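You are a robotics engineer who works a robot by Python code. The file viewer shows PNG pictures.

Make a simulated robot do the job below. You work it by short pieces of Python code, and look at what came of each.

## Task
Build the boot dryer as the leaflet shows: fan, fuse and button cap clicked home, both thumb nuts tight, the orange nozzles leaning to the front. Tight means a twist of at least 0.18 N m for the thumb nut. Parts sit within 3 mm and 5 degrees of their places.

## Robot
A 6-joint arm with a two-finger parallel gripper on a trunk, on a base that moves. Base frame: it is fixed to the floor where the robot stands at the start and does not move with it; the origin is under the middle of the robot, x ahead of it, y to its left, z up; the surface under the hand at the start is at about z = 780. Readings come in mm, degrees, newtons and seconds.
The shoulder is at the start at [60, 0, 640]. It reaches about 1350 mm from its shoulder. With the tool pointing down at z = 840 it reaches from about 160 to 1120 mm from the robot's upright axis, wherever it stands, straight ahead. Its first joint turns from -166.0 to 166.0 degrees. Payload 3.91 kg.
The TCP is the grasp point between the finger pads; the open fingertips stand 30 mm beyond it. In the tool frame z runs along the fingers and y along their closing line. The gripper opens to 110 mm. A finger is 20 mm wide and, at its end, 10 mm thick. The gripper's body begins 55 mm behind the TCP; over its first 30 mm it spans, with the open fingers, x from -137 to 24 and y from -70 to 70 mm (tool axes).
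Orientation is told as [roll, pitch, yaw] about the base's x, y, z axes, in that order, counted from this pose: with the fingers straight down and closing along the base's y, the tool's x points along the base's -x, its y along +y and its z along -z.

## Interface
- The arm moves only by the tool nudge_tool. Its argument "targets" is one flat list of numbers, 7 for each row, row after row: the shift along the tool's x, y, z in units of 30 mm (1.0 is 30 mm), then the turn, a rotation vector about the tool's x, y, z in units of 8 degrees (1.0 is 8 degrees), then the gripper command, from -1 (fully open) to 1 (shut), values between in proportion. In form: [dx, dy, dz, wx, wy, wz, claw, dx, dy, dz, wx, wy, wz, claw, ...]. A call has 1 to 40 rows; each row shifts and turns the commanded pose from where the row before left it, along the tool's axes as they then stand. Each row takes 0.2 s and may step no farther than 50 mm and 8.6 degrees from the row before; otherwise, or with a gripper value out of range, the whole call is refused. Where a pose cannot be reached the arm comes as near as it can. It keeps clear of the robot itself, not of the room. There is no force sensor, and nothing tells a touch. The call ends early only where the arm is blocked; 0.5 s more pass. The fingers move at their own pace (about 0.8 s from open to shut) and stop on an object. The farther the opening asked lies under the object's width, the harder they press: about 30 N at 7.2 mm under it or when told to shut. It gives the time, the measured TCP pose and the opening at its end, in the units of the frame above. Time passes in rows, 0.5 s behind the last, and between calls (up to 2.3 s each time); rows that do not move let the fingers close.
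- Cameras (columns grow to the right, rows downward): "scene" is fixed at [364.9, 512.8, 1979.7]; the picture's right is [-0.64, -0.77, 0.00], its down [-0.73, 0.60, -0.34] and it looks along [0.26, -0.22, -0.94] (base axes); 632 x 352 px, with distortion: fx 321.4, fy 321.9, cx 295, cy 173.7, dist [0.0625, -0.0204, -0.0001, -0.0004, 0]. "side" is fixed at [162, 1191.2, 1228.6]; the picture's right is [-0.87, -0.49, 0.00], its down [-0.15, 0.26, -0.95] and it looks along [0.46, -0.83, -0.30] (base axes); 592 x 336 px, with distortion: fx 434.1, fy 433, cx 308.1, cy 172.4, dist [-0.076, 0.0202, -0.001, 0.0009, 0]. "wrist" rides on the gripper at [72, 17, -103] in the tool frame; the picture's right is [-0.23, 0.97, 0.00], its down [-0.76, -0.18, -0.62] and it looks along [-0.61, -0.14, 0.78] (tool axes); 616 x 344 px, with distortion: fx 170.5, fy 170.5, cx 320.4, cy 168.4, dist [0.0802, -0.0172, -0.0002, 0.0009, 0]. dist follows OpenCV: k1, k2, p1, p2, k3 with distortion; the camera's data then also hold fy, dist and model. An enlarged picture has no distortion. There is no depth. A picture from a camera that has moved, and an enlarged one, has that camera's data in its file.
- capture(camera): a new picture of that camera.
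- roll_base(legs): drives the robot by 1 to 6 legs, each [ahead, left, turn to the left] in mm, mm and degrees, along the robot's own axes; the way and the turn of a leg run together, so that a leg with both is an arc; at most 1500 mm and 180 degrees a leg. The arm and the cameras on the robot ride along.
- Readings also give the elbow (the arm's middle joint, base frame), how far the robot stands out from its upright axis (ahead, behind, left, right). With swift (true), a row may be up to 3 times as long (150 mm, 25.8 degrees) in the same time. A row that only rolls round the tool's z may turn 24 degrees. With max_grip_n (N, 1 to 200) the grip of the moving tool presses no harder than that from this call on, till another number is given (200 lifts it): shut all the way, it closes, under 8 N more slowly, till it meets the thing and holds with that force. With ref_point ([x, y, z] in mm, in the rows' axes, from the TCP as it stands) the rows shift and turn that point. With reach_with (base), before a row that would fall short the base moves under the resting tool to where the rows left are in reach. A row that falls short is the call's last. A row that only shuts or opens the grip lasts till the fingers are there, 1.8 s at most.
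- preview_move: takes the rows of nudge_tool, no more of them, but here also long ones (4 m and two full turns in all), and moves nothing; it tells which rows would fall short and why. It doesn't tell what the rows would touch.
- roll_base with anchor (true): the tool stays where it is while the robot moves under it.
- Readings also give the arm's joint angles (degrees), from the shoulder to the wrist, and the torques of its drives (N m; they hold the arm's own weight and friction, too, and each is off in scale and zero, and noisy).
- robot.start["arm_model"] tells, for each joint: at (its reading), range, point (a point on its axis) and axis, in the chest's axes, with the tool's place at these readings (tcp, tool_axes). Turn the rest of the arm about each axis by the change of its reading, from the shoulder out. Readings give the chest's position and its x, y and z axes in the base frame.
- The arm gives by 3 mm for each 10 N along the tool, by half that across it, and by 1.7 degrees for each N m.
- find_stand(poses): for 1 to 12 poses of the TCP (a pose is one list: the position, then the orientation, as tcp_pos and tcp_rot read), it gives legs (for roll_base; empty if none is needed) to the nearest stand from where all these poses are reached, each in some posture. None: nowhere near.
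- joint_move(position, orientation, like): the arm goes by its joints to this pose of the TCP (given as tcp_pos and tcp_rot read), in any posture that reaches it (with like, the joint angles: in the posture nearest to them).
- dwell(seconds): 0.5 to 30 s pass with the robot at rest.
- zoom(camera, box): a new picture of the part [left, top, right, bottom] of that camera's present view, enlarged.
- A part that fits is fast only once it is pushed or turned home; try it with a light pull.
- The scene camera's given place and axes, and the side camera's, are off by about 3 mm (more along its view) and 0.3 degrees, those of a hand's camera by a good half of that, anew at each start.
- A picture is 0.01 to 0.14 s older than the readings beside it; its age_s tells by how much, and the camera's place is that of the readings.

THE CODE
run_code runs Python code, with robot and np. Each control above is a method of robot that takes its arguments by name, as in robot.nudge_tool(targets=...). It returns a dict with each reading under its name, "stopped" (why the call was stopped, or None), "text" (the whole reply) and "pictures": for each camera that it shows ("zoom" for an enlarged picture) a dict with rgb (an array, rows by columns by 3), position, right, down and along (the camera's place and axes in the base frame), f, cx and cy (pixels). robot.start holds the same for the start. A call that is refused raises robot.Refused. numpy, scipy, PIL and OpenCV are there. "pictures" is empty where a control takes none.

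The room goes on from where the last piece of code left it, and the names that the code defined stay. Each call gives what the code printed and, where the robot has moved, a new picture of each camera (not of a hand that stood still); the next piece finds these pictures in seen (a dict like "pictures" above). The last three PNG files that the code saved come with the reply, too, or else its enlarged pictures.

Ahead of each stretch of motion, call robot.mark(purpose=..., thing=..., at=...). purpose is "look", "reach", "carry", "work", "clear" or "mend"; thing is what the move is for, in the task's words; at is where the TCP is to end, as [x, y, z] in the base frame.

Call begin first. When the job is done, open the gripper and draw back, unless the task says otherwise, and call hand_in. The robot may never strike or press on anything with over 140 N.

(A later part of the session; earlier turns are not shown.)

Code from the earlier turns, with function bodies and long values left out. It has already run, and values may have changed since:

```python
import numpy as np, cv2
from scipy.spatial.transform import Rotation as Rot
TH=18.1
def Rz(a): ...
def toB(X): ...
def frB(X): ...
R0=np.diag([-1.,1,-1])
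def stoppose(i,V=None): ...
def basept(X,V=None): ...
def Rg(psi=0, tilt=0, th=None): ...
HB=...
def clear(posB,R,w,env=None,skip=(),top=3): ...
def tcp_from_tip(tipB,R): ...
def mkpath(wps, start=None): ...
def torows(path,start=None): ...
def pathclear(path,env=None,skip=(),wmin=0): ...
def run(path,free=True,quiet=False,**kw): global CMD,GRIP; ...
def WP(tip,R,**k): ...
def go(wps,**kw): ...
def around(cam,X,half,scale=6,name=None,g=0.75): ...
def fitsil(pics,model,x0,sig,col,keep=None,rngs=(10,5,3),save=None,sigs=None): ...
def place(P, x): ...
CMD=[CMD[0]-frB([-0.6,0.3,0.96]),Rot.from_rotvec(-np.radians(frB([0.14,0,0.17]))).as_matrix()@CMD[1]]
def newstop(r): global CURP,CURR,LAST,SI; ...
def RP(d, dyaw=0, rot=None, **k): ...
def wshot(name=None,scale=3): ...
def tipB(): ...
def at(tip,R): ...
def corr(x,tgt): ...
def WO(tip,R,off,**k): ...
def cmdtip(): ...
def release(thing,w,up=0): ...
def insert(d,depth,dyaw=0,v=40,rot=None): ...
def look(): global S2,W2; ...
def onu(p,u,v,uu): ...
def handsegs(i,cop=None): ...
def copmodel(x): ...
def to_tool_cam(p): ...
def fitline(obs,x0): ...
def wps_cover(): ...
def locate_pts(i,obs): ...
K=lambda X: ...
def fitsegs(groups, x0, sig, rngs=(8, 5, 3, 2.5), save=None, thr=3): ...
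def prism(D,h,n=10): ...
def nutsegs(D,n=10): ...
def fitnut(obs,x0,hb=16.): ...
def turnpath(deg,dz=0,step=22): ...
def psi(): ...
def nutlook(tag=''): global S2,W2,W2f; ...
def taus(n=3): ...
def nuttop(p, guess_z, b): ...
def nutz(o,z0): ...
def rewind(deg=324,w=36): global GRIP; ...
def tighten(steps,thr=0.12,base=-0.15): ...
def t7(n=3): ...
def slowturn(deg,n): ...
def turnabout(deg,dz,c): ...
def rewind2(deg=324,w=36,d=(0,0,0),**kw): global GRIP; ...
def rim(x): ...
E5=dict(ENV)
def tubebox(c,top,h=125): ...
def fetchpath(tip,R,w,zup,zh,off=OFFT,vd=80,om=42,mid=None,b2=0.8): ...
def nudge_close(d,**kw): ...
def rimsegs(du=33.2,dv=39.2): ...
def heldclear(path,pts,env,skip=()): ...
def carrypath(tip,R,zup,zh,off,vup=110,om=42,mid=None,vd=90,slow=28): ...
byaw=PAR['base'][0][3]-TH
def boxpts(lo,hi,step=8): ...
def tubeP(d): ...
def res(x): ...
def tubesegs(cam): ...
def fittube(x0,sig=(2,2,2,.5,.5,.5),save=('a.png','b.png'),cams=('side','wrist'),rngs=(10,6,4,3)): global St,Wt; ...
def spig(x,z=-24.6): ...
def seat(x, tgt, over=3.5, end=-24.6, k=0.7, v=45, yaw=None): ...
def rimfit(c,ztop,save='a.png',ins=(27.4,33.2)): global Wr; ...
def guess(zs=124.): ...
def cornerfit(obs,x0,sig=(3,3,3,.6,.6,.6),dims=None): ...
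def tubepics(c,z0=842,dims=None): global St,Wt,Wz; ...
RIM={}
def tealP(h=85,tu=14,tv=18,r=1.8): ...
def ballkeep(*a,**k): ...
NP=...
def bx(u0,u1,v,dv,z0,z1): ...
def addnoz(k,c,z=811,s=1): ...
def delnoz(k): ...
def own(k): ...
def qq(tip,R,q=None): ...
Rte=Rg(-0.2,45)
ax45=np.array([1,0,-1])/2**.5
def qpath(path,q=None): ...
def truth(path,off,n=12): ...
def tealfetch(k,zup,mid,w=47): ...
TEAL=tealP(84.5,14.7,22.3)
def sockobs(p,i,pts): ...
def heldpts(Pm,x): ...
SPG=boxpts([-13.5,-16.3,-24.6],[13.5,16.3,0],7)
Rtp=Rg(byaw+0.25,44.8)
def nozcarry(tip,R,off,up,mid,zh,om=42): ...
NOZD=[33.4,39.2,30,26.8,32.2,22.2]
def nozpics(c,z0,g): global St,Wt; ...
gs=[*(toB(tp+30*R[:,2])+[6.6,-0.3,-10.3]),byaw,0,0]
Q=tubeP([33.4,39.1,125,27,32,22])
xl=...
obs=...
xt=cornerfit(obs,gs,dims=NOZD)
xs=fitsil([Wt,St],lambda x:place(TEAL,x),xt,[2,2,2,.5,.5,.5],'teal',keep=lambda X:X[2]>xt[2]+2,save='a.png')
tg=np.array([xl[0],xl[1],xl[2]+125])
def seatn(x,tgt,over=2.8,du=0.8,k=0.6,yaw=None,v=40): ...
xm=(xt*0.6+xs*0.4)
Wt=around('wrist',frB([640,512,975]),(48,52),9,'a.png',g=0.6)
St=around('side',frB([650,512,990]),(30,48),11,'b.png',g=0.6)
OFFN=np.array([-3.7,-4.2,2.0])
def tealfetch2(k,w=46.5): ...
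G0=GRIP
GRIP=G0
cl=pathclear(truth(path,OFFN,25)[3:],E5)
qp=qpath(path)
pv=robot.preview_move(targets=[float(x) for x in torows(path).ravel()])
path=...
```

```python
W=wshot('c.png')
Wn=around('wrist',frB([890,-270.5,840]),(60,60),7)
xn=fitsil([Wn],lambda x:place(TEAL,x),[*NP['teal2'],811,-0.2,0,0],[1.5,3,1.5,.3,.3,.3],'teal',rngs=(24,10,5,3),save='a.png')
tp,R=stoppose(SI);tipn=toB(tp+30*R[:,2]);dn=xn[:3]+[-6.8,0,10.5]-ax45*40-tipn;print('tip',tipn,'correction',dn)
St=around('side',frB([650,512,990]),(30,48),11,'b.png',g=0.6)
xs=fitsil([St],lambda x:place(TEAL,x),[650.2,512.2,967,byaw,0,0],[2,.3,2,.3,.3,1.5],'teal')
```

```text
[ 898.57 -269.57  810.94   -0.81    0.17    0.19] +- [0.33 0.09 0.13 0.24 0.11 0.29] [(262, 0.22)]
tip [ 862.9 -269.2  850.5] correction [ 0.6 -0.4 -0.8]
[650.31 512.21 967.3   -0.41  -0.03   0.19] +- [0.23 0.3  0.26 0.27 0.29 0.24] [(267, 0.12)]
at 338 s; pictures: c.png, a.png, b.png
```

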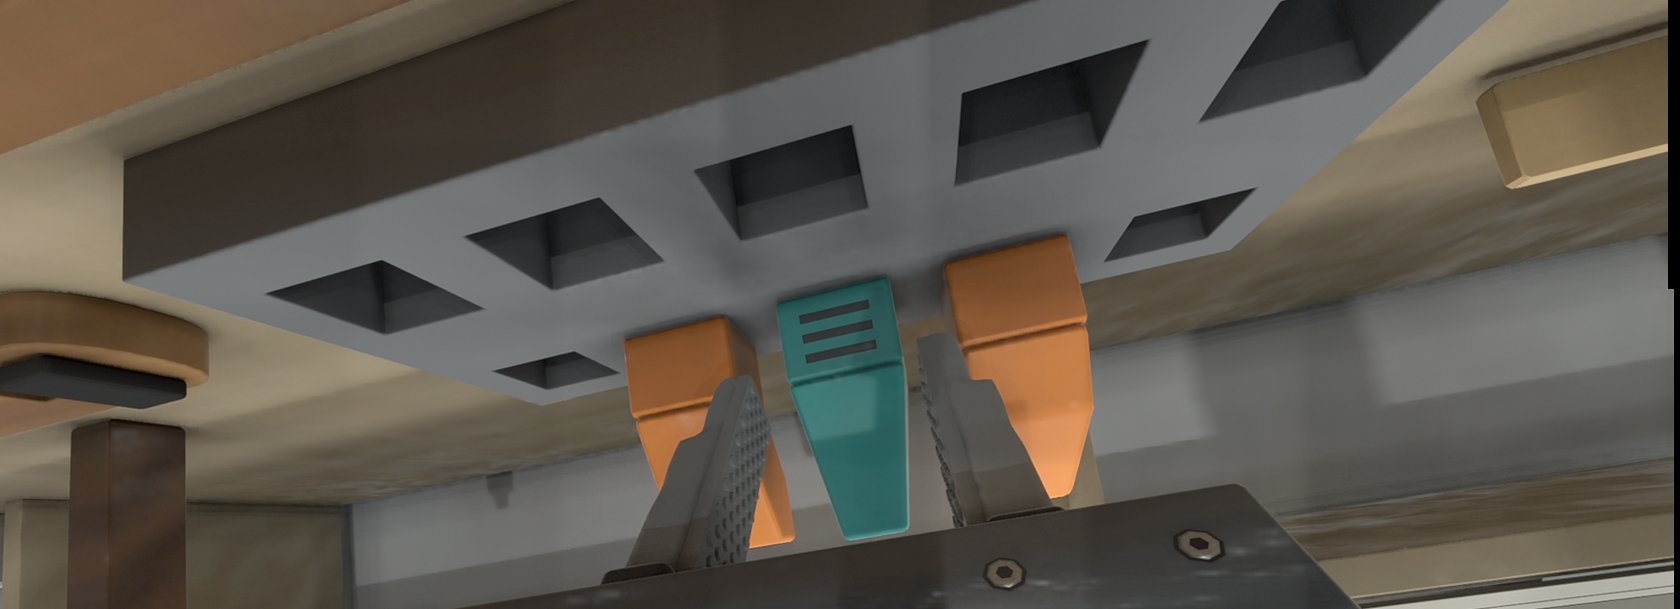

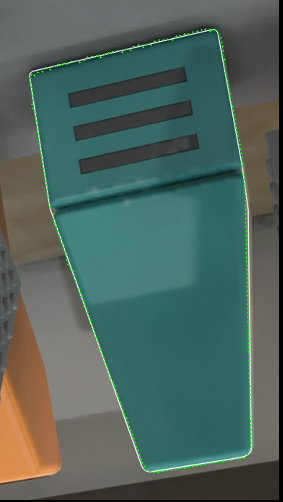

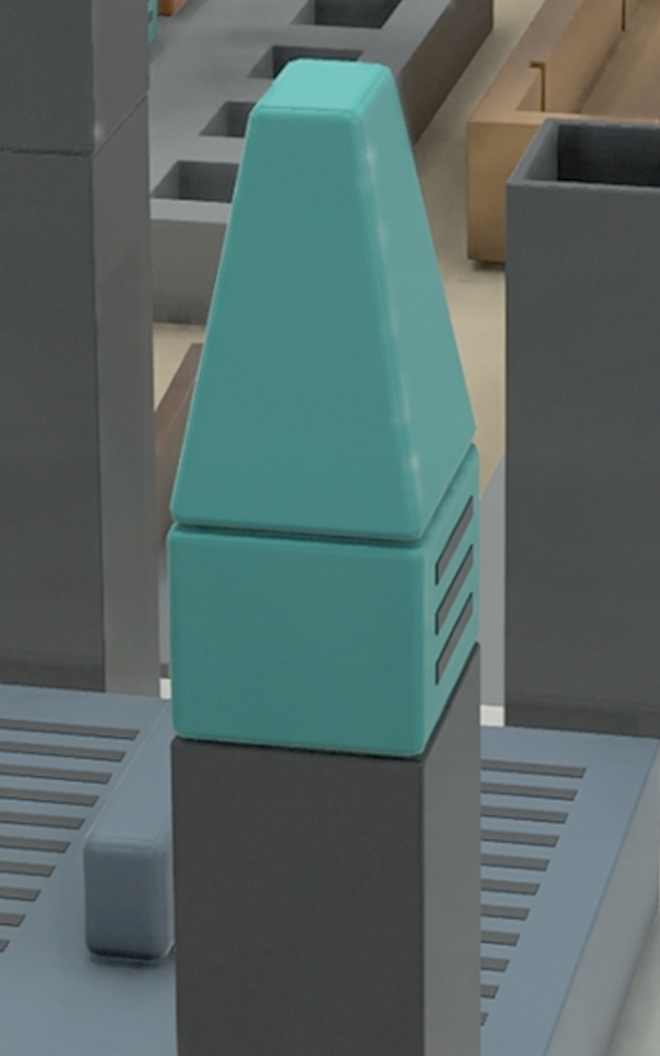

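```python
d0=np.array([0.3,-0.4,-0.5])
go([RP(d0+ax45*12,0.3,v=40,b=1),RP(d0+ax45*40,0.3,v=42)])
W=wshot('a.png')
Wn=around('wrist',frB([890,-270.5,835]),(60,55),7,'b.png',g=0.7)
xn=fitsil([Wn],lambda x:place(TEAL,x),[*NP['teal2'],811,-0.2,0,0],[2,3,2,.3,.3,.3],'teal',rngs=(24,10,5,3))
tp,R=stoppose(SI);print('tip - shoulder',toB(tp+30*R[:,2])-xn[:3])
```

```text
t 340.3 rows 7 stopped None | tipB [ 891.8  -271.26  821.59]  err(B) [-4.59 -4.47  2.3 ] rot err [ 0.15  0.04 -0.39] w 46.6
   q [11.1, 1.5, 0.0, 119.5, 50.3, 26.5, -68.2] tau [-0.22, -27.29, -0.45, -19.8, 1.05, -0.44, -0.13]
[ 897.69 -269.47  811.68   -0.13   -0.04    0.09] +- [0.39 0.1  0.14 0.29 0.13 0.29] [(208, 0.11)]
tip - shoulder [-5.9 -1.8  9.9]
at 340 s; pictures: scene, wrist, side, a.png, b.png
```

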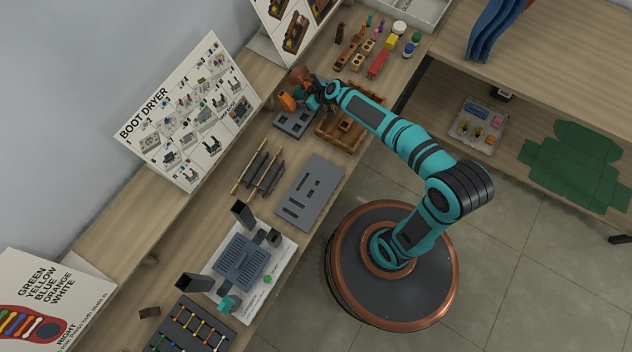

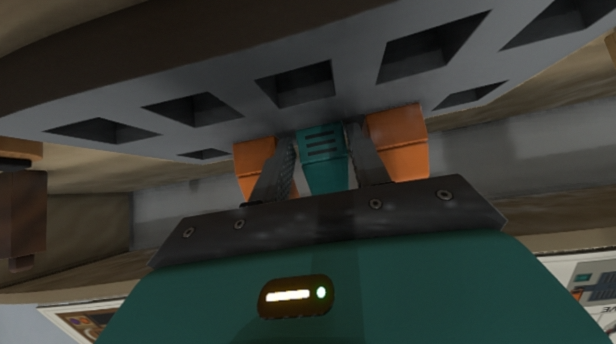

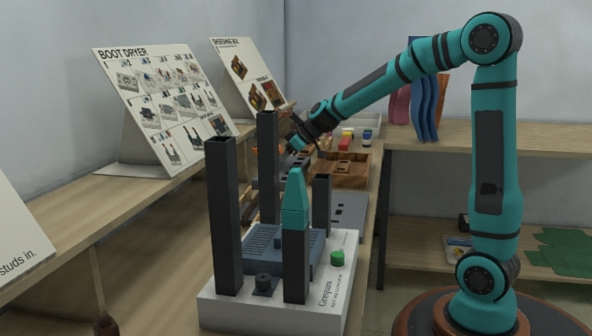

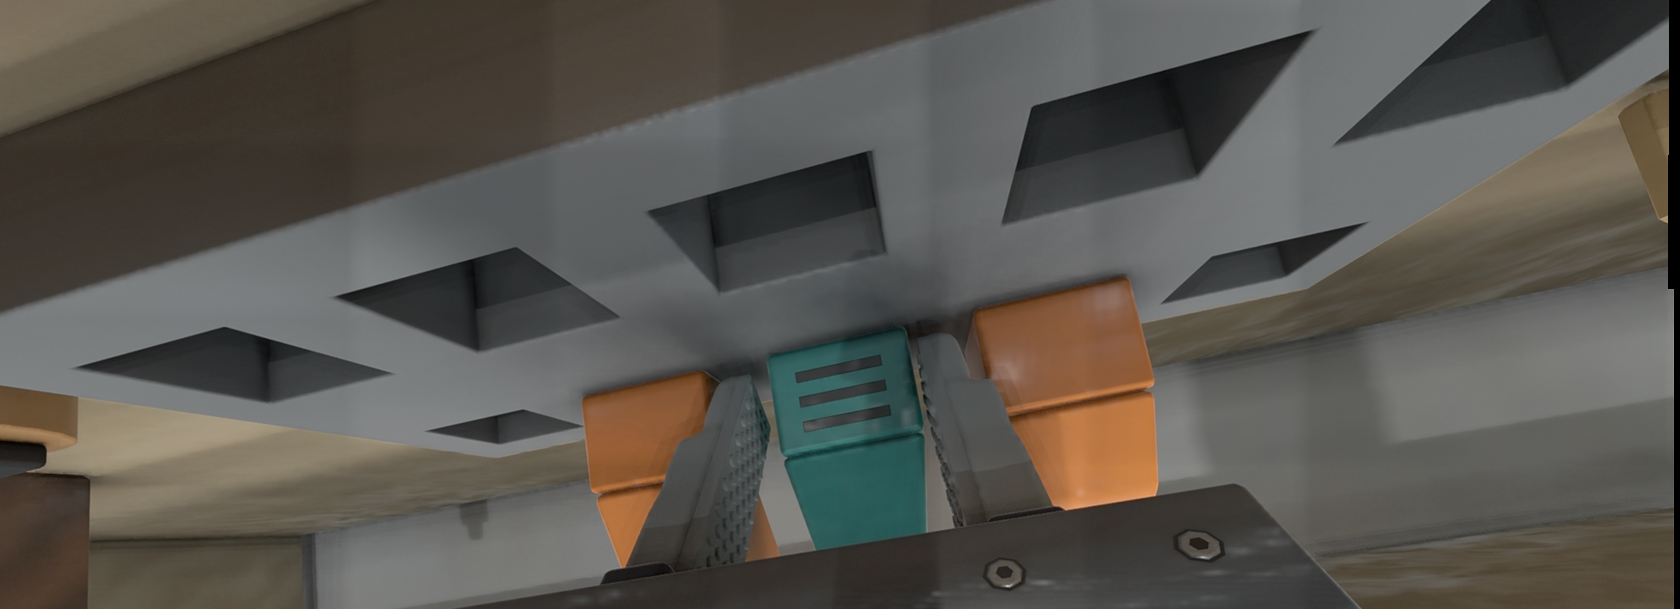

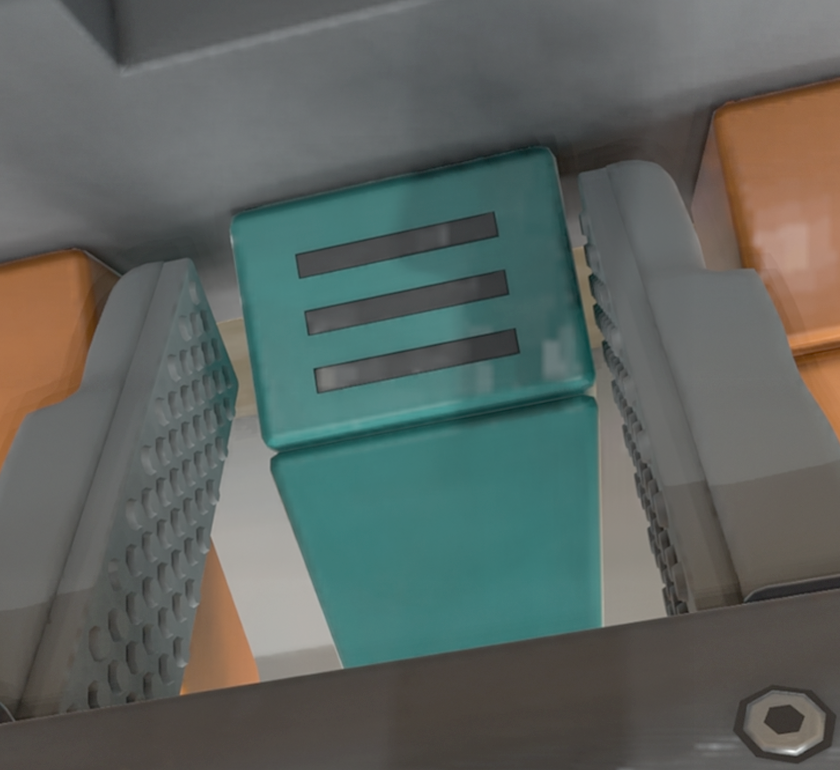

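```python
r=nudge_close([0,1.5,0.2])
assert 36<r['width']<41
Wn=around('wrist',frB([890,-270.5,835]),(60,55),7,'b.png',g=0.7)
xn=fitsil([Wn],lambda x:place(TEAL,x),[*NP['teal2'],811,-0.2,0,0],[2,3,2,.3,.3,.3],'teal',rngs=(24,10,5,3))
tp,R=stoppose(SI);rel=toB(tp+30*R[:,2])-xn[:3];print('tip - shoulder',rel)
TEALH=heldpts(np.vstack([SPG,boxpts([-16.7,-19.6,0],[16.7,19.6,30],7),boxpts([-7.5,-11,60],[7.5,11,84.5],7)]),xn)
delnoz('teal2')
def heldclear(path,pts,env,skip=(),w=39):
    HB['held']=pts
    try: return pathclear(path,env,skip,wmin=w)
    finally: del HB['held']
OFFP=np.array([1.2,-1.5,1.5]);OFFN=np.array([-4.4,-3.8,2.2])
tip=np.array([RIM['RF'][0]+rel[0]+0.4,RIM['RF'][1],967+10.3+24.6+7])
t=cmdtip()
path=nozcarry(tip,Rtp,OFFP,45,[WP([t[0]-60,t[1]+4,t[2]+75],CMD[1],v=170,b=1),WP([680,130,1015],Rtp,v=230,b=1)],1030)
cl=heldclear(truth(path,OFFN,1)[3:12],TEALH,E5);cl2=heldclear(path[12:-2],TEALH,E5);print(len(path),cl,cl2)
print(np.c_[np.array([toB(p+30*R[:,2]) for p,R,w in path]),qpath(path)].round(0))
pv=robot.preview_move(targets=[float(x) for x in torows(path).ravel()]);print(pv['text'][:300])
```

```text
t 341.3 rows 3 stopped None | tipB [ 892.17 -268.74  822.23]  err(B) [-4.25 -3.43  2.71] rot err [ 0.16 -0.06 -0.44] w 39.2
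   q [10.9, 1.3, 0.0, 119.6, 50.1, 26.3, -68.0] tau [-0.82, -25.99, 0.76, -19.18, 0.84, -0.12, -0.1]
[ 899.49 -269.12  811.22   -0.16   -0.21    0.04] +- [0.37 0.12 0.13 0.28 0.1  0.28] [(201, 0.08)]
tip - shoulder [-7.3  0.4 11. ]
23 [(7.4, 'fingers', 'or1_2'), (7.4, 'fingers', 'or1_3'), (7.4, 'fingers', 'or1_4'), (8.0, 'fingers', 'or1_1')] [(23.7, 'held', 'RF'), (49.8, 'fingers', 'RF'), (64.3, 'held', 'RR2'), (71.7, 'held', 'RR')]
[[ 896. -265.  824.   10.    2.    0.  119.   50.   26.  -67.]
 [ 896. -265.  835.   10.    1.    0.  118.   48.   27.  -65.]
 [ 896. -265.  845.   10.    1.    0.  118.   46.   28.  -64.]
 [ 896. -265.  859.   10.    0.    0.  117.   44.   29.  -61.]
 [ 877. -264.  874.   11.   -2.    0.  117.   43.   31.  -60.]
 [ 847. -262.  889.   13.   -5.    0.  119.   42.   33.  -60.]
 [ 832. -249.  898.   12.   -7.    0.  120.   41.   33.  -58.]
 [ 820. -220.  907.   10.  -10.    0.  122.   38.   33.  -54.]
 [ 804. -179.  920.    6.  -13.    0.  123.   33.   32.  -46.]
 [ 787. -138.  932.    2.  -17.    0.  125.   27.   32.  -38.]
 [ 771.  -98.  945.   -3.  -20.    0.  126.   20.   32.  -28.]
 [ 755.  -57.  957.   -9.  -23.    0.  126.   12.   33.  -17.]
 [ 739.  -16.  970.  -15.  -25.    0.  126.    4.   34.   -5.]
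 [ 722.   24.  982.  -22.  -27.    0.  126.   -5.   36.    7.]
 [ 706.   65.  995.  -30.  -28.    0.  125.  -14.   39.   19.]
 [ 691.  103. 1007.  -38.  -29.    0.  124.  -20.   43.   30.]
 [ 679.  138. 1015.  -45.  -28.    0.  123.  -26.   46.   38.]
 [ 667.  178. 1019.  -52.  -27.    0.  122.  -31.   50.   47.]
 [ 656.  220. 1023.  -59.  -26.    0.  121.  -35.   54.   55.]
 [ 646.  259. 1027.  -65.  -24.    0.  119.  -38.   57.   61.]
 [ 641.  277. 1026.  -68.  -23.    0.  119.  -39.   58.   63.]
 [ 640.  278. 1014.  -68.  -22.    0.  120.  -40.   57.   64.]
 [ 640.  278. 1007.  -68.  -22.    0.  120.  -40.   57.   65.]]
every row is in reach
at 341 s; pictures: scene, wrist, side, b.png
```

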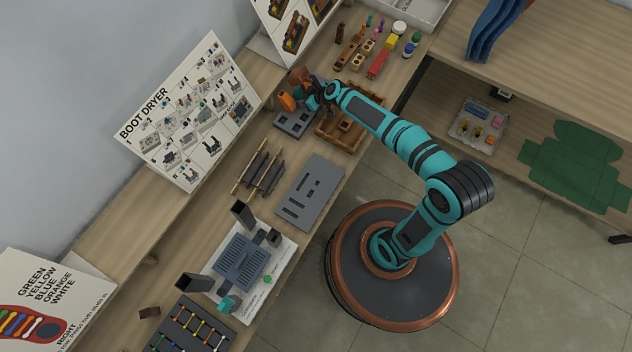

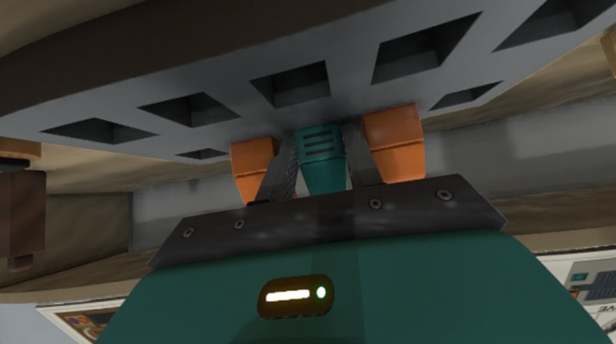

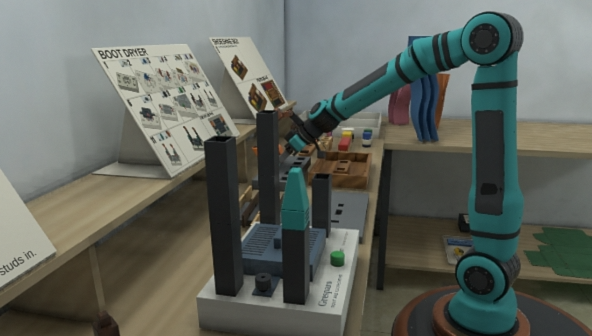

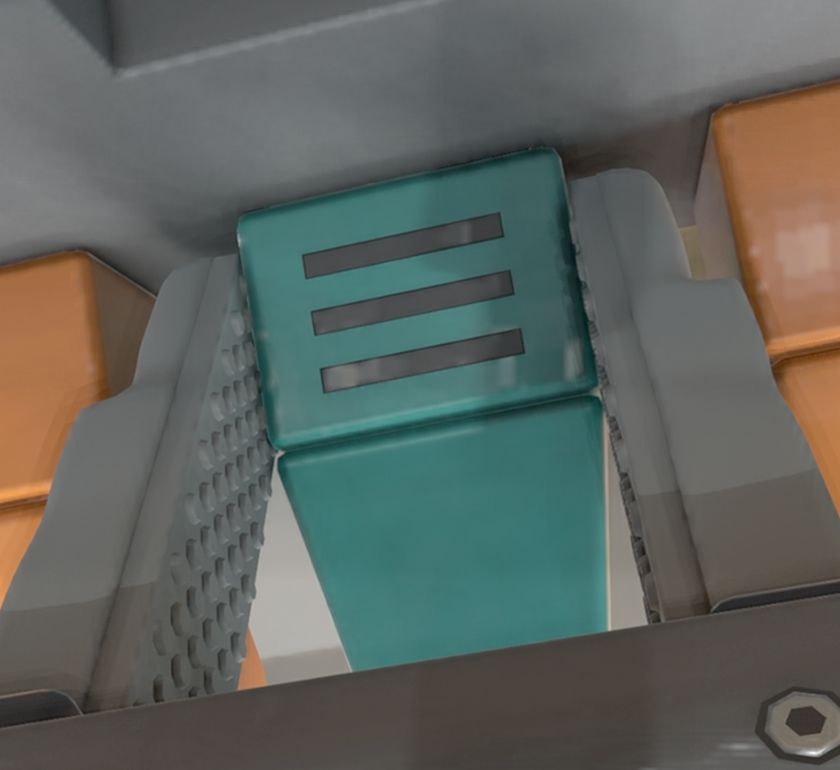

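```python
robot.mark(purpose='carry',thing='teal nozzle',at=at([tip[0],tip[1],977.5],Rtp))
r=run(path)
```

```text
t 347.1 rows 23 stopped None | tipB [ 639.53  275.74 1008.95]  err(B) [-1.02 -2.17  1.49] rot err [-0.2  -0.15 -0.5 ] w 39.2
   q [-67.8, -22.6, 0.0, 120.4, -40.5, 57.2, 65.3] tau [0.18, -4.49, 0.26, -21.53, -0.33, -0.45, -0.23]
at 347 s; pictures: scene, wrist, side
```

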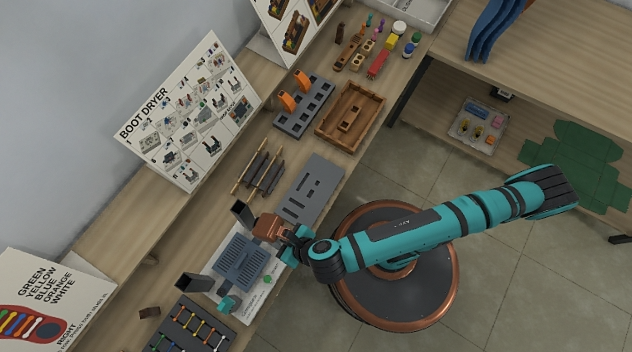

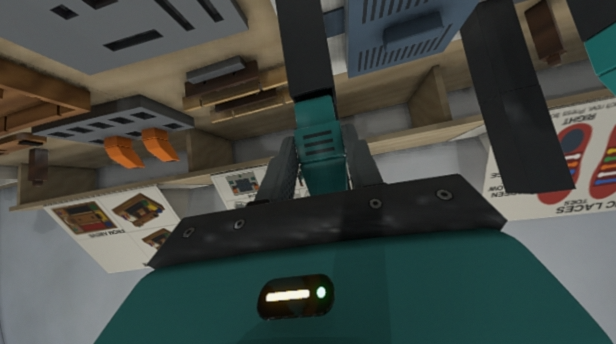

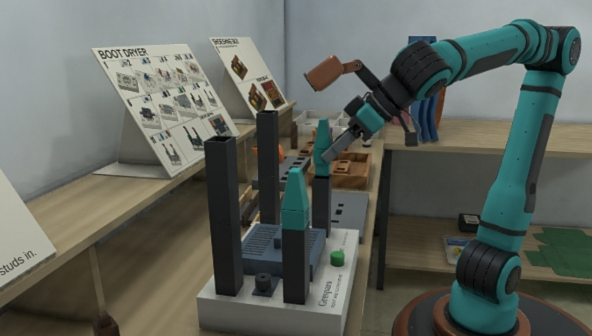

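```python
tp,R=stoppose(SI);gs=[*(toB(tp+30*R[:,2])+[6.6,-0.3,-10.6]),byaw,0,0];print(np.round(gs,1))
nozpics(RIM['RF'],967,gs)
```

```text
[646.1 275.4 998.3  -0.4   0.    0. ]
Wt {'sBL': (645, 595), 'sFL': (627, 482), 'sFR': (215, 572), 'pBL': (578, 403), 'pFL': (553, 282), 'pFR': (229, 359), 'tFL': (686, 805), 'tFR': (260, 884)}
 low {'tBL': (609, 341), 'tFL': (584, 176), 'tFR': (193, 273), 'tBR': (287, 415)}
St {'sBL': (232, 642), 'sFL': (421, 652), 'sFR': (452, 592), 'pBL': (253, 758), 'pFL': (403, 767), 'pFR': (430, 714), 'tFL': (423, 485), 'tFR': (455, 431)}
 low {'tBL': (217, 813), 'tFL': (403, 825), 'tFR': (434, 759), 'tBR': (256, 748)}
at 347 s; pictures: a.png, b.png
```

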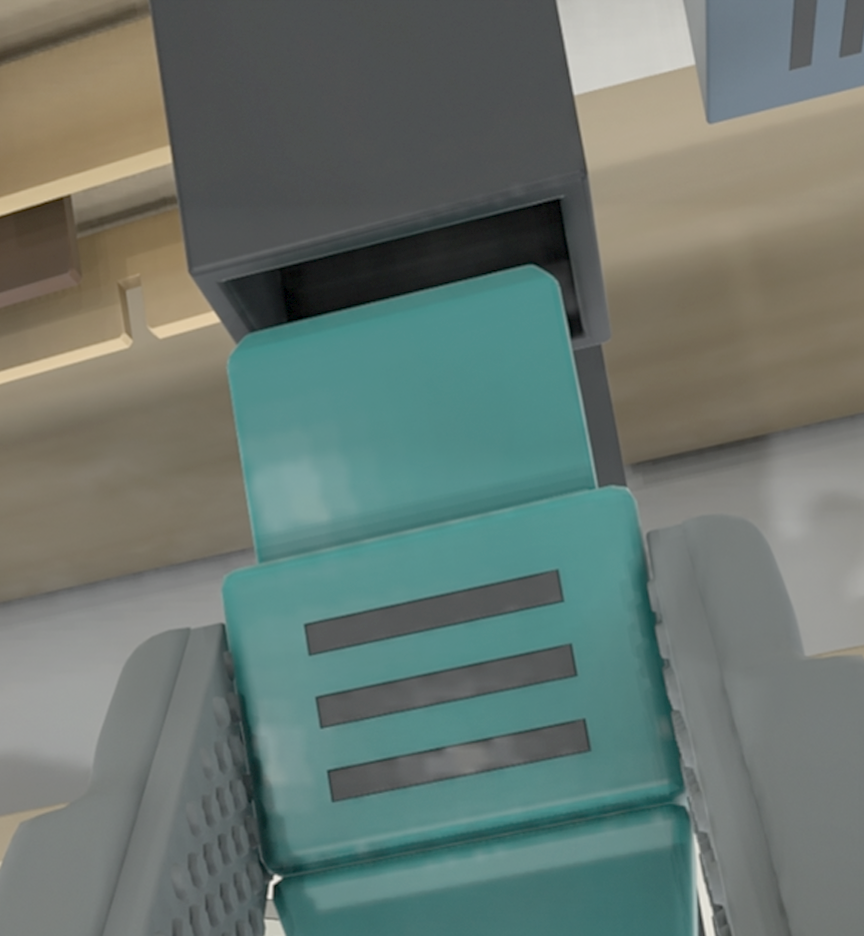

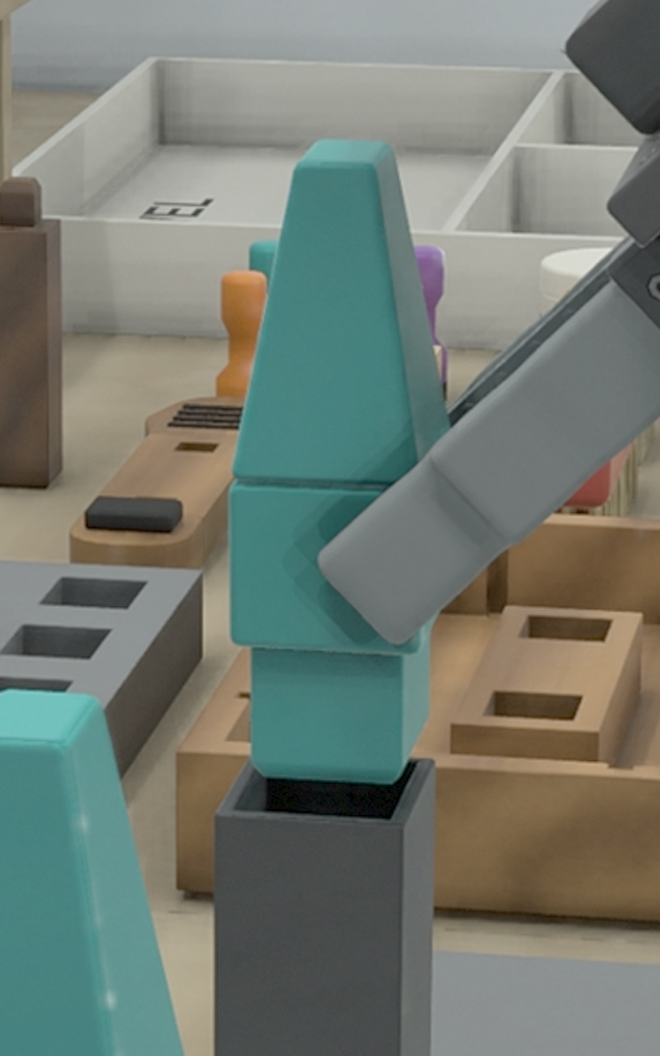

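```python
xl=cornerfit([(St,'tBL',(215,814)),(St,'tFL',(403,825)),(St,'tFR',(435,759))],[*RIM['RF'][:2],842,byaw,0,0],sig=(1,.3,.3,.3,.01,.01))
off=locate_pts(SI,[(Wt,(lambda V,k=k:place(Q[k][None],xl)[0]),uv,1.5) for k,uv in [('tFL',(585,174)),('tFR',(189,274)),('tBL',(610,342))]])
obs=[(Wt,'sFL',(630,482)),(Wt,'sFR',(220,575)),(Wt,'pFL',(556,279)),(Wt,'pFR',(227,356)),(Wt,'tFL',(687,798)),(Wt,'tFR',(267,877)),(St,'sBL',(231,645)),(St,'sFL',(420,655)),(St,'tBL',(230,480)),(St,'pBL',(252,764)),(St,'pFL',(404,773)),(St,'pFR',(429,719))]
xt=cornerfit(obs,gs,dims=NOZD)
xs=fitsil([Wt,St],lambda x:place(TEAL,x),xt,[2,2,2,.5,.5,.5],'teal',keep=lambda X:X[2]>xt[2]+2)
tg=np.array([xl[0],xl[1],xl[2]+125]);print('spigot end',spig(xt),spig(xs),'rim',tg)
```

```text
[648.62 276.7  841.93  -0.47  -0.     0.  ] res mm [ 0.29 -0.08 -0.1   0.02 -0.1   0.01]
seen tip [ 640.13  275.81 1008.55] minus cmd [-0.36 -2.36  1.15] res [-0.22  0.88  0.64 -0.54 -0.45 -0.58]
[646.32 275.91 997.78  -0.21  -0.07   0.28] res mm [ 0.05 -0.36 -0.29 -0.53 -0.07 -0.26  0.34 -0.07  0.22  0.35 -0.38  0.48 -0.09  0.26 -0.05  0.15  0.02  0.02  0.11 -0.29 -0.23 -0.45 -0.08 -0.34]
[646.64 275.76 997.32  -0.37   0.12   0.27] +- [0.24 0.08 0.37 0.24 0.15 0.21] [(97, 0.09), (85, 0.13)]
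spigot end [646.2 275.9 973.2] [646.5 275.8 972.7] rim [648.6 276.7 966.9]
at 347 s; pictures: none, as the robot has not moved
```

```python
xm=(xt*0.6+xs*0.4)
seatn(xm,tg+[0.0,0.1,0.1],over=3.2,du=0.5,yaw=xl[3])
Wt=around('wrist',frB([640,277,975]),(48,52),9,'a.png',g=0.6)
St=around('side',frB([649,277,990]),(30,48),11,'b.png',g=0.6)
RC3=around('scene',frB([910,-270,860]),(32,36),14,'c.png',g=0.7)
```

```text
shift [2.19 0.96] rot [-0.   -0.16  0.  ] dyaw -0.12 gap 6.0 depth 30.6
t 348.8 rows 8 stopped None | tipB [642.93 276.28 978.02]  err(B) [-0.33 -2.69  4.3 ] rot err [-0.07 -0.2  -0.35] w 39.2
   q [-67.8, -22.1, 0.0, 123.4, -42.2, 54.4, 68.2] tau [-0.69, -1.71, 0.47, -17.97, 0.26, 0.16, -0.15]
at 349 s; pictures: scene, wrist, side, a.png, b.png, c.png
```

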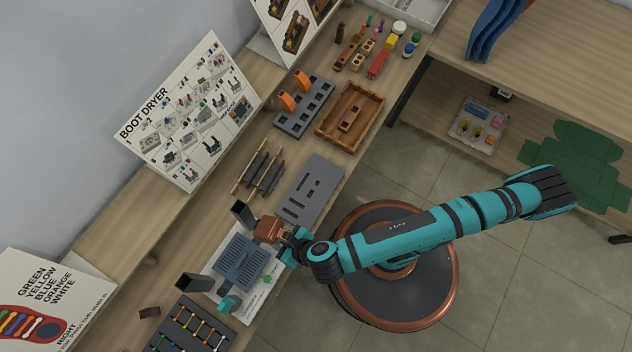

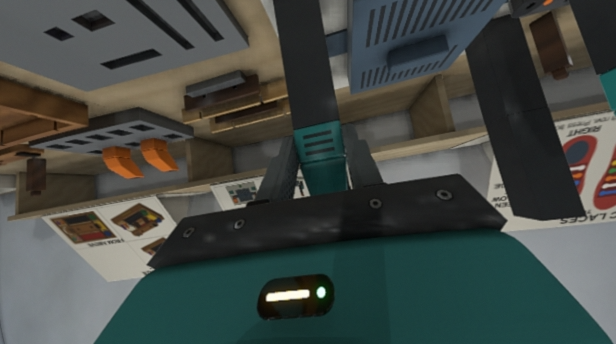

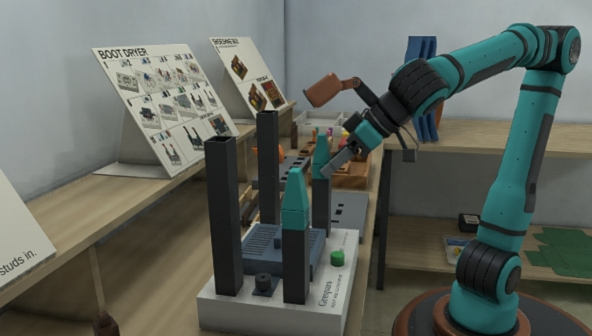

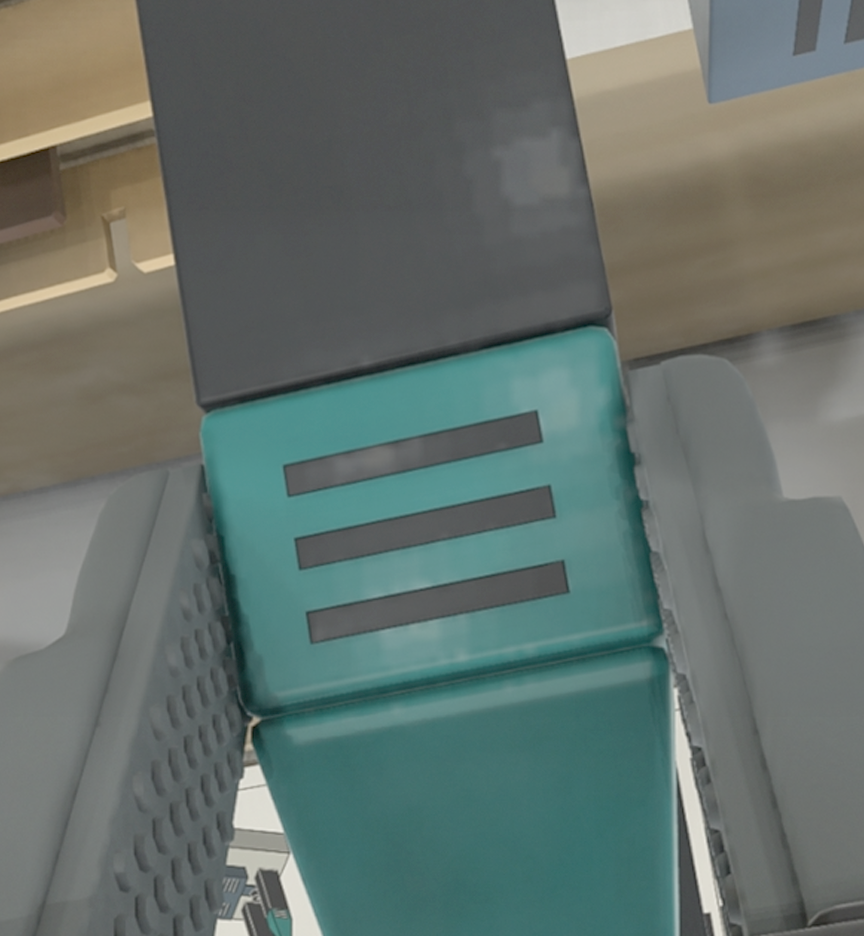

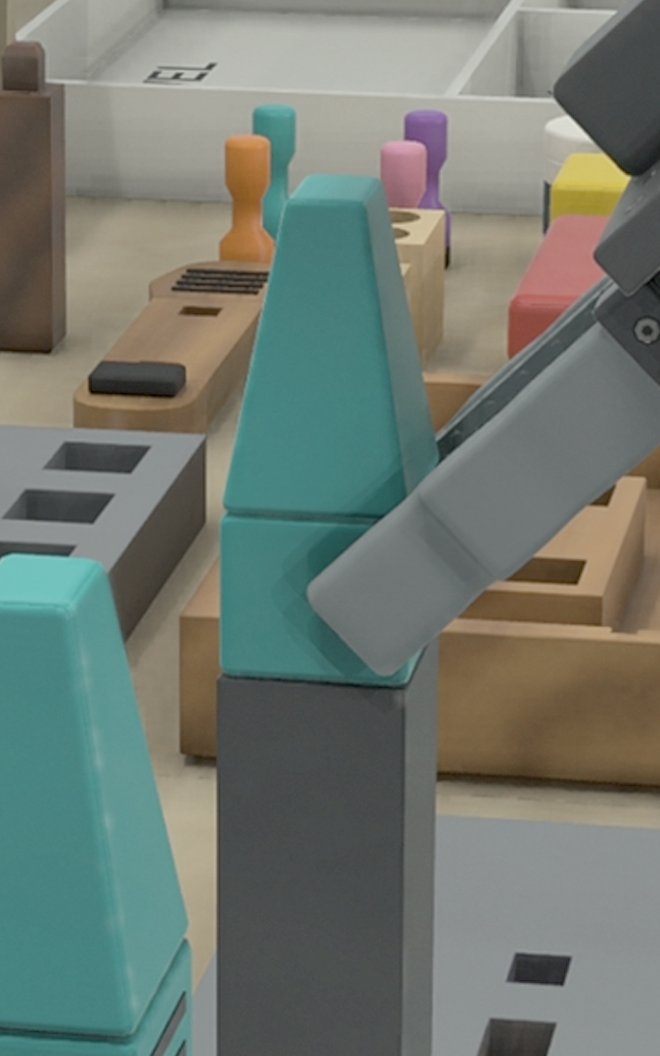

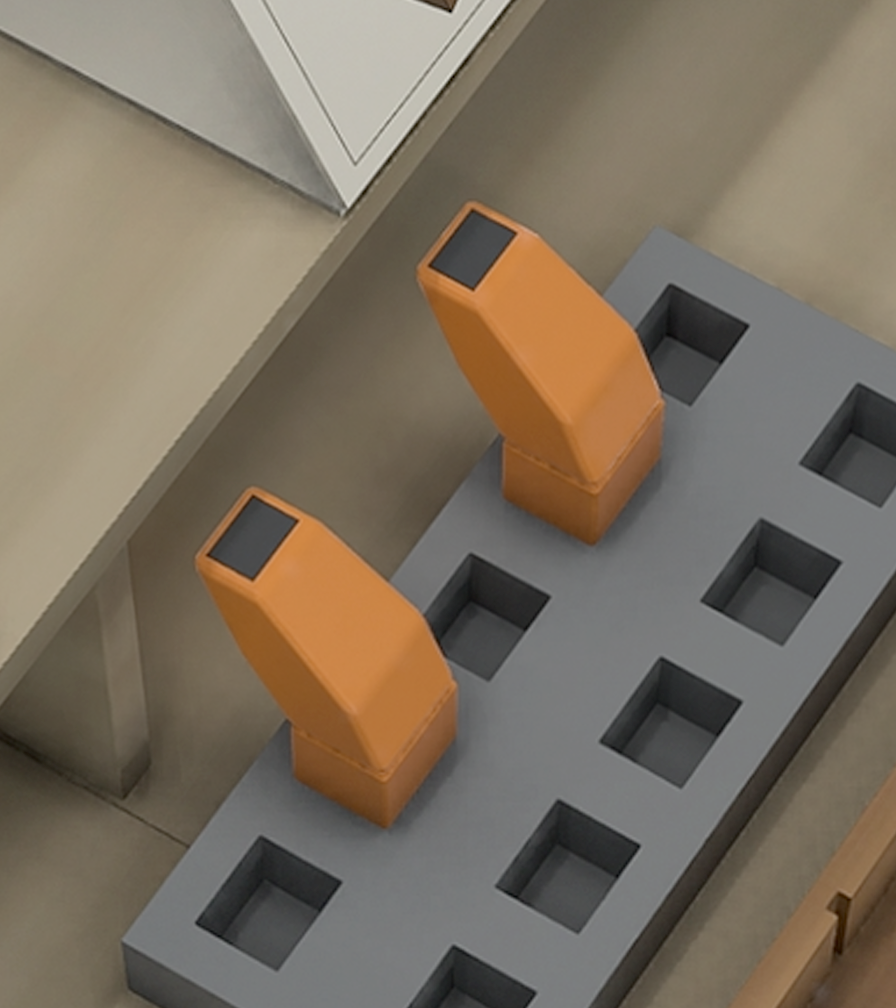

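```python
addnoz('tealR',RIM['RF'],967)
def Rl(lean,spin): return Rz(TH)@Rot.from_euler('y',-lean,degrees=True).as_matrix()@Rz(spin)@R0
Ro1=Rg(-180+0.2,-7);print(np.abs(Ro1-Rl(7,-180)).max())
OFFO=np.array([-4.2,-2.4,2.2])
g1=np.array([896.5,NP['or1'][1],835.])
def or1fetch():
    t=cmdtip()
    return mkpath([WP(t-ax45*55,CMD[1],v=110,b=1),WP([690,30,1000],Rl(26,-85),v=230,b=1,om=41,w=54),WO([880,g1[1],930],Ro1,OFFO,v=230,b=1,om=41),WO(g1+[0,0,45],Ro1,OFFO,v=90)])
G0=GRIP;GRIP=50;path=or1fetch();GRIP=G0
rows=torows(path);print(len(path),np.linalg.norm(rows[:,3:6],axis=1).max()*8)
print(pathclear(truth(path,OFFO,25)[3:],E5))
print(np.c_[np.array([toB(p+30*R[:,2]) for p,R,w in path]),qpath(path)].round(0))
pv=robot.preview_move(targets=[float(x) for x in rows.ravel()]);print(pv['text'][:300])
print('at grasp',clear(toB(tcp_from_tip(g1,Ro1)),Ro1,54,E5,top=6))
```

```text
0.0033160263366727727
30 8.188148831897779
[(4.0, 'fingers', 'tealR_1'), (5.8, 'fingers', 'tealR_0'), (6.5, 'fingers', 'tealR_2'), (7.4, 'fingers', 'or1_4')]
[[ 637.  279.  980.  -68.  -22.    0.  123.  -42.   55.   68.]
 [ 622.  279.  995.  -70.  -23.    0.  123.  -42.   57.   68.]
 [ 608.  278. 1009.  -72.  -24.    0.  122.  -41.   60.   69.]
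 [ 608.  267. 1012.  -71.  -25.    0.  122.  -40.   61.   70.]
 [ 616.  246. 1011.  -67.  -26.    0.  122.  -38.   60.   73.]
 [ 624.  222. 1010.  -63.  -26.    0.  122.  -35.   60.   77.]
 [ 632.  198. 1008.  -59.  -27.    0.  122.  -32.   60.   79.]
 [ 640.  174. 1007.  -54.  -27.    0.  121.  -28.   59.   81.]
 [ 648.  151. 1006.  -49.  -27.    0.  121.  -24.   59.   83.]
 [ 656.  127. 1005.  -44.  -27.    0.  121.  -20.   59.   85.]
 [ 664.  104. 1003.  -39.  -27.    0.  120.  -16.   59.   86.]
 [ 672.   80. 1002.  -34.  -26.    0.  119.  -12.   59.   88.]
 [ 680.   57. 1001.  -29.  -25.    0.  119.   -7.   60.   89.]
 [ 690.   35.  999.  -24.  -24.    0.  118.   -4.   60.   91.]
 [ 704.   13.  995.  -21.  -22.    0.  117.   -2.   61.   95.]
 [ 720.   -8.  989.  -18.  -20.    0.  116.   -2.   61.  101.]
 [ 737.  -29.  983.  -16.  -18.    0.  115.   -2.   61.  106.]
 [ 753.  -50.  976.  -13.  -15.    0.  113.   -2.   62.  112.]
 [ 770.  -70.  970.  -11.  -13.    0.  112.   -2.   63.  118.]
 [ 786.  -91.  964.   -9.  -10.    0.  110.   -2.   64.  124.]
 [ 803. -111.  958.   -7.   -8.    0.  108.   -1.   65.  130.]
 [ 819. -131.  952.   -6.   -5.    0.  106.   -1.   66.  136.]
 [ 835. -152.  946.   -4.   -2.    0.  103.   -0.   67.  142.]
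 [ 852. -172.  940.   -2.    0.    0.  101.    1.   69.  148.]
 [ 868. -191.  934.   -1.    3.    0.   98.    2.   70.  154.]
 [ 880. -205.  928.    0.    5.    0.   96.    2.   71.  159.]
 [ 888. -210.  916.    1.    6.    0.   96.    2.   71.  160.]
 [ 894. -210.  899.    1.    7.    0.   97.    2.   69.  160.]
 [ 899. -210.  884.    0.    8.    0.   98.    2.   68.  161.]
 [ 901. -210.  878.    0.    8.    0.   98.    2.   67.  161.]]
every row is in reach
at grasp [(7.4, 'fingers', 'or1'), (7.4, 'fingers', 'or1_0'), (7.4, 'fingers', 'or1_1'), (7.4, 'fingers', 'or1_2'), (7.4, 'fingers', 'or1_3'), (7.4, 'fingers', 'or1_4')]
at 349 s; pictures: scene, wrist, side
```

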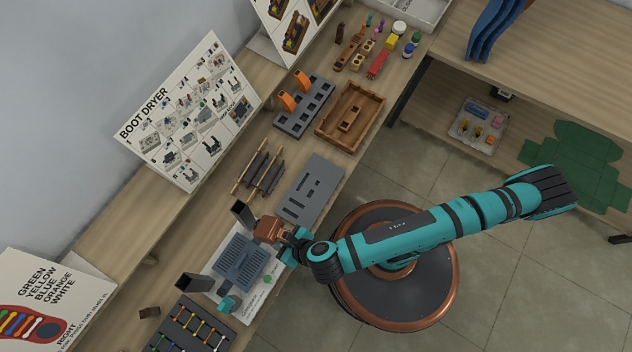

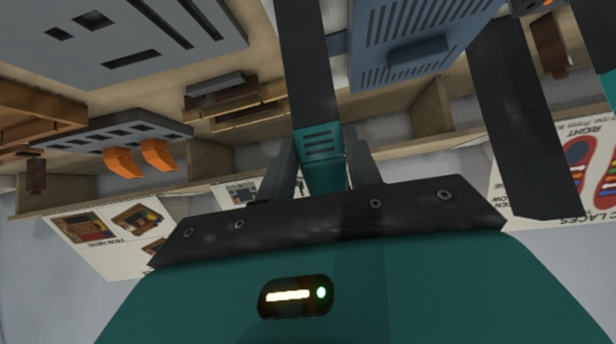

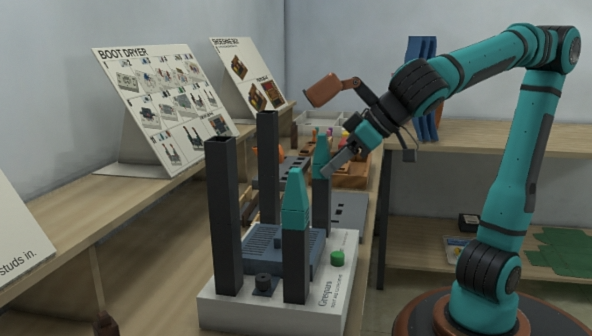

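```python
def or1fetch():
    t=cmdtip()
    return mkpath([WP(t-ax45*78,CMD[1],v=130,b=1),WP([670,30,1005],Rl(26,-85),v=230,b=1,om=41,w=54),WO([880,g1[1],930],Ro1,OFFO,v=230,b=1,om=41),WO(g1+[0,0,45],Ro1,OFFO,v=90)])
G0=GRIP;GRIP=50;path=or1fetch();GRIP=G0
rows=torows(path);print(len(path),np.linalg.norm(rows[:,3:6],axis=1).max()*8)
tr=truth(path,OFFO,25)
cl=pathclear(tr[3:],E5,skip=own('or1'));print(cl)
print('at grasp',clear(toB(tcp_from_tip(g1,Ro1)),Ro1,54,E5,top=4,skip=own('or1')))
pv=robot.preview_move(targets=[float(x) for x in rows.ravel()]);print(pv['text'][:300])
if cl[0][0]>12 and 'every row' in pv['text']:
    release('teal nozzle',50,up=2)
    path=or1fetch()
    robot.mark(purpose='reach',thing='orange nozzle',at=at(g1,Ro1))
    r=run(path)
```

```text
31 8.056273063126897
[(21.0, 'fingers', 'tealR_2'), (21.8, 'fingers', 'tealR_3'), (22.4, 'fingers', 'tealR_1'), (24.0, 'fingers', 'tealR_4')]
at grasp [(16.6, 'cam', 'shelf'), (22.8, 'fingers', 'rack'), (28.6, 'cam', 'leaf2'), (37.7, 'flange', 'shelf')]
every row is in reach
t 349.4 rows 2 stopped None | tipB [641.98 276.37 976.71]  err(B) [-1.22 -2.62  1.06] rot err [ 0.04 -0.02 -0.43] w 49.9
t 356.0 rows 31 stopped None | tipB [ 896.1  -214.92  879.58]  err(B) [-4.67 -4.66  1.77] rot err [-0.27 -0.14 -0.39] w 54.2
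   q [0.8, 7.3, 0.0, 98.7, 2.2, 67.0, 160.6] tau [0.09, -33.31, 0.69, -20.35, 0.42, 0.07, -0.17]
at 356 s; pictures: scene, wrist, side
```

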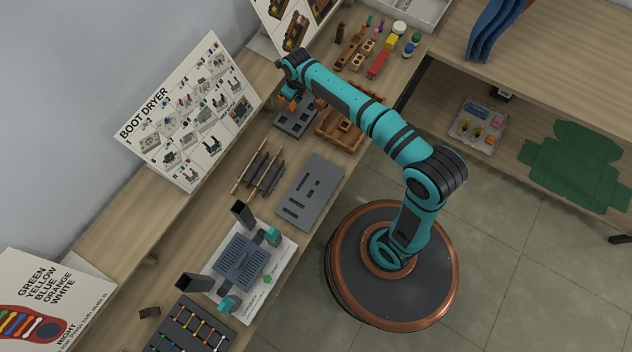

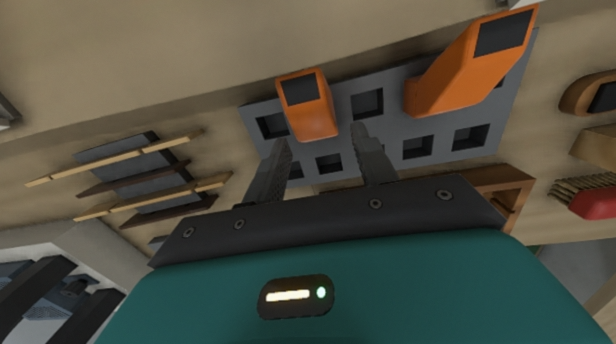

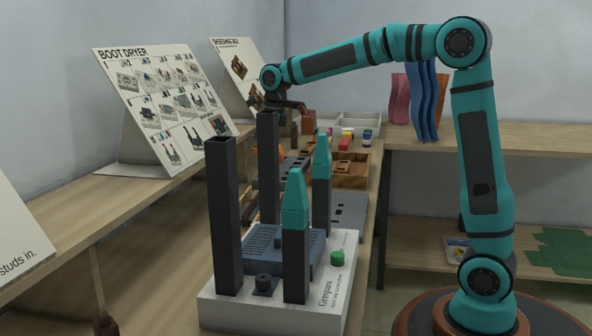

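```python
W=wshot('a.png')
Sb=around('side',basept([15,0,170]),(75,70),8,'b.png',g=0.65)
Cb=around('scene',basept([20,0,120]),(72,72),7,'c.png',g=0.65)
```

```text
at 356 s; pictures: a.png, b.png, c.png
```

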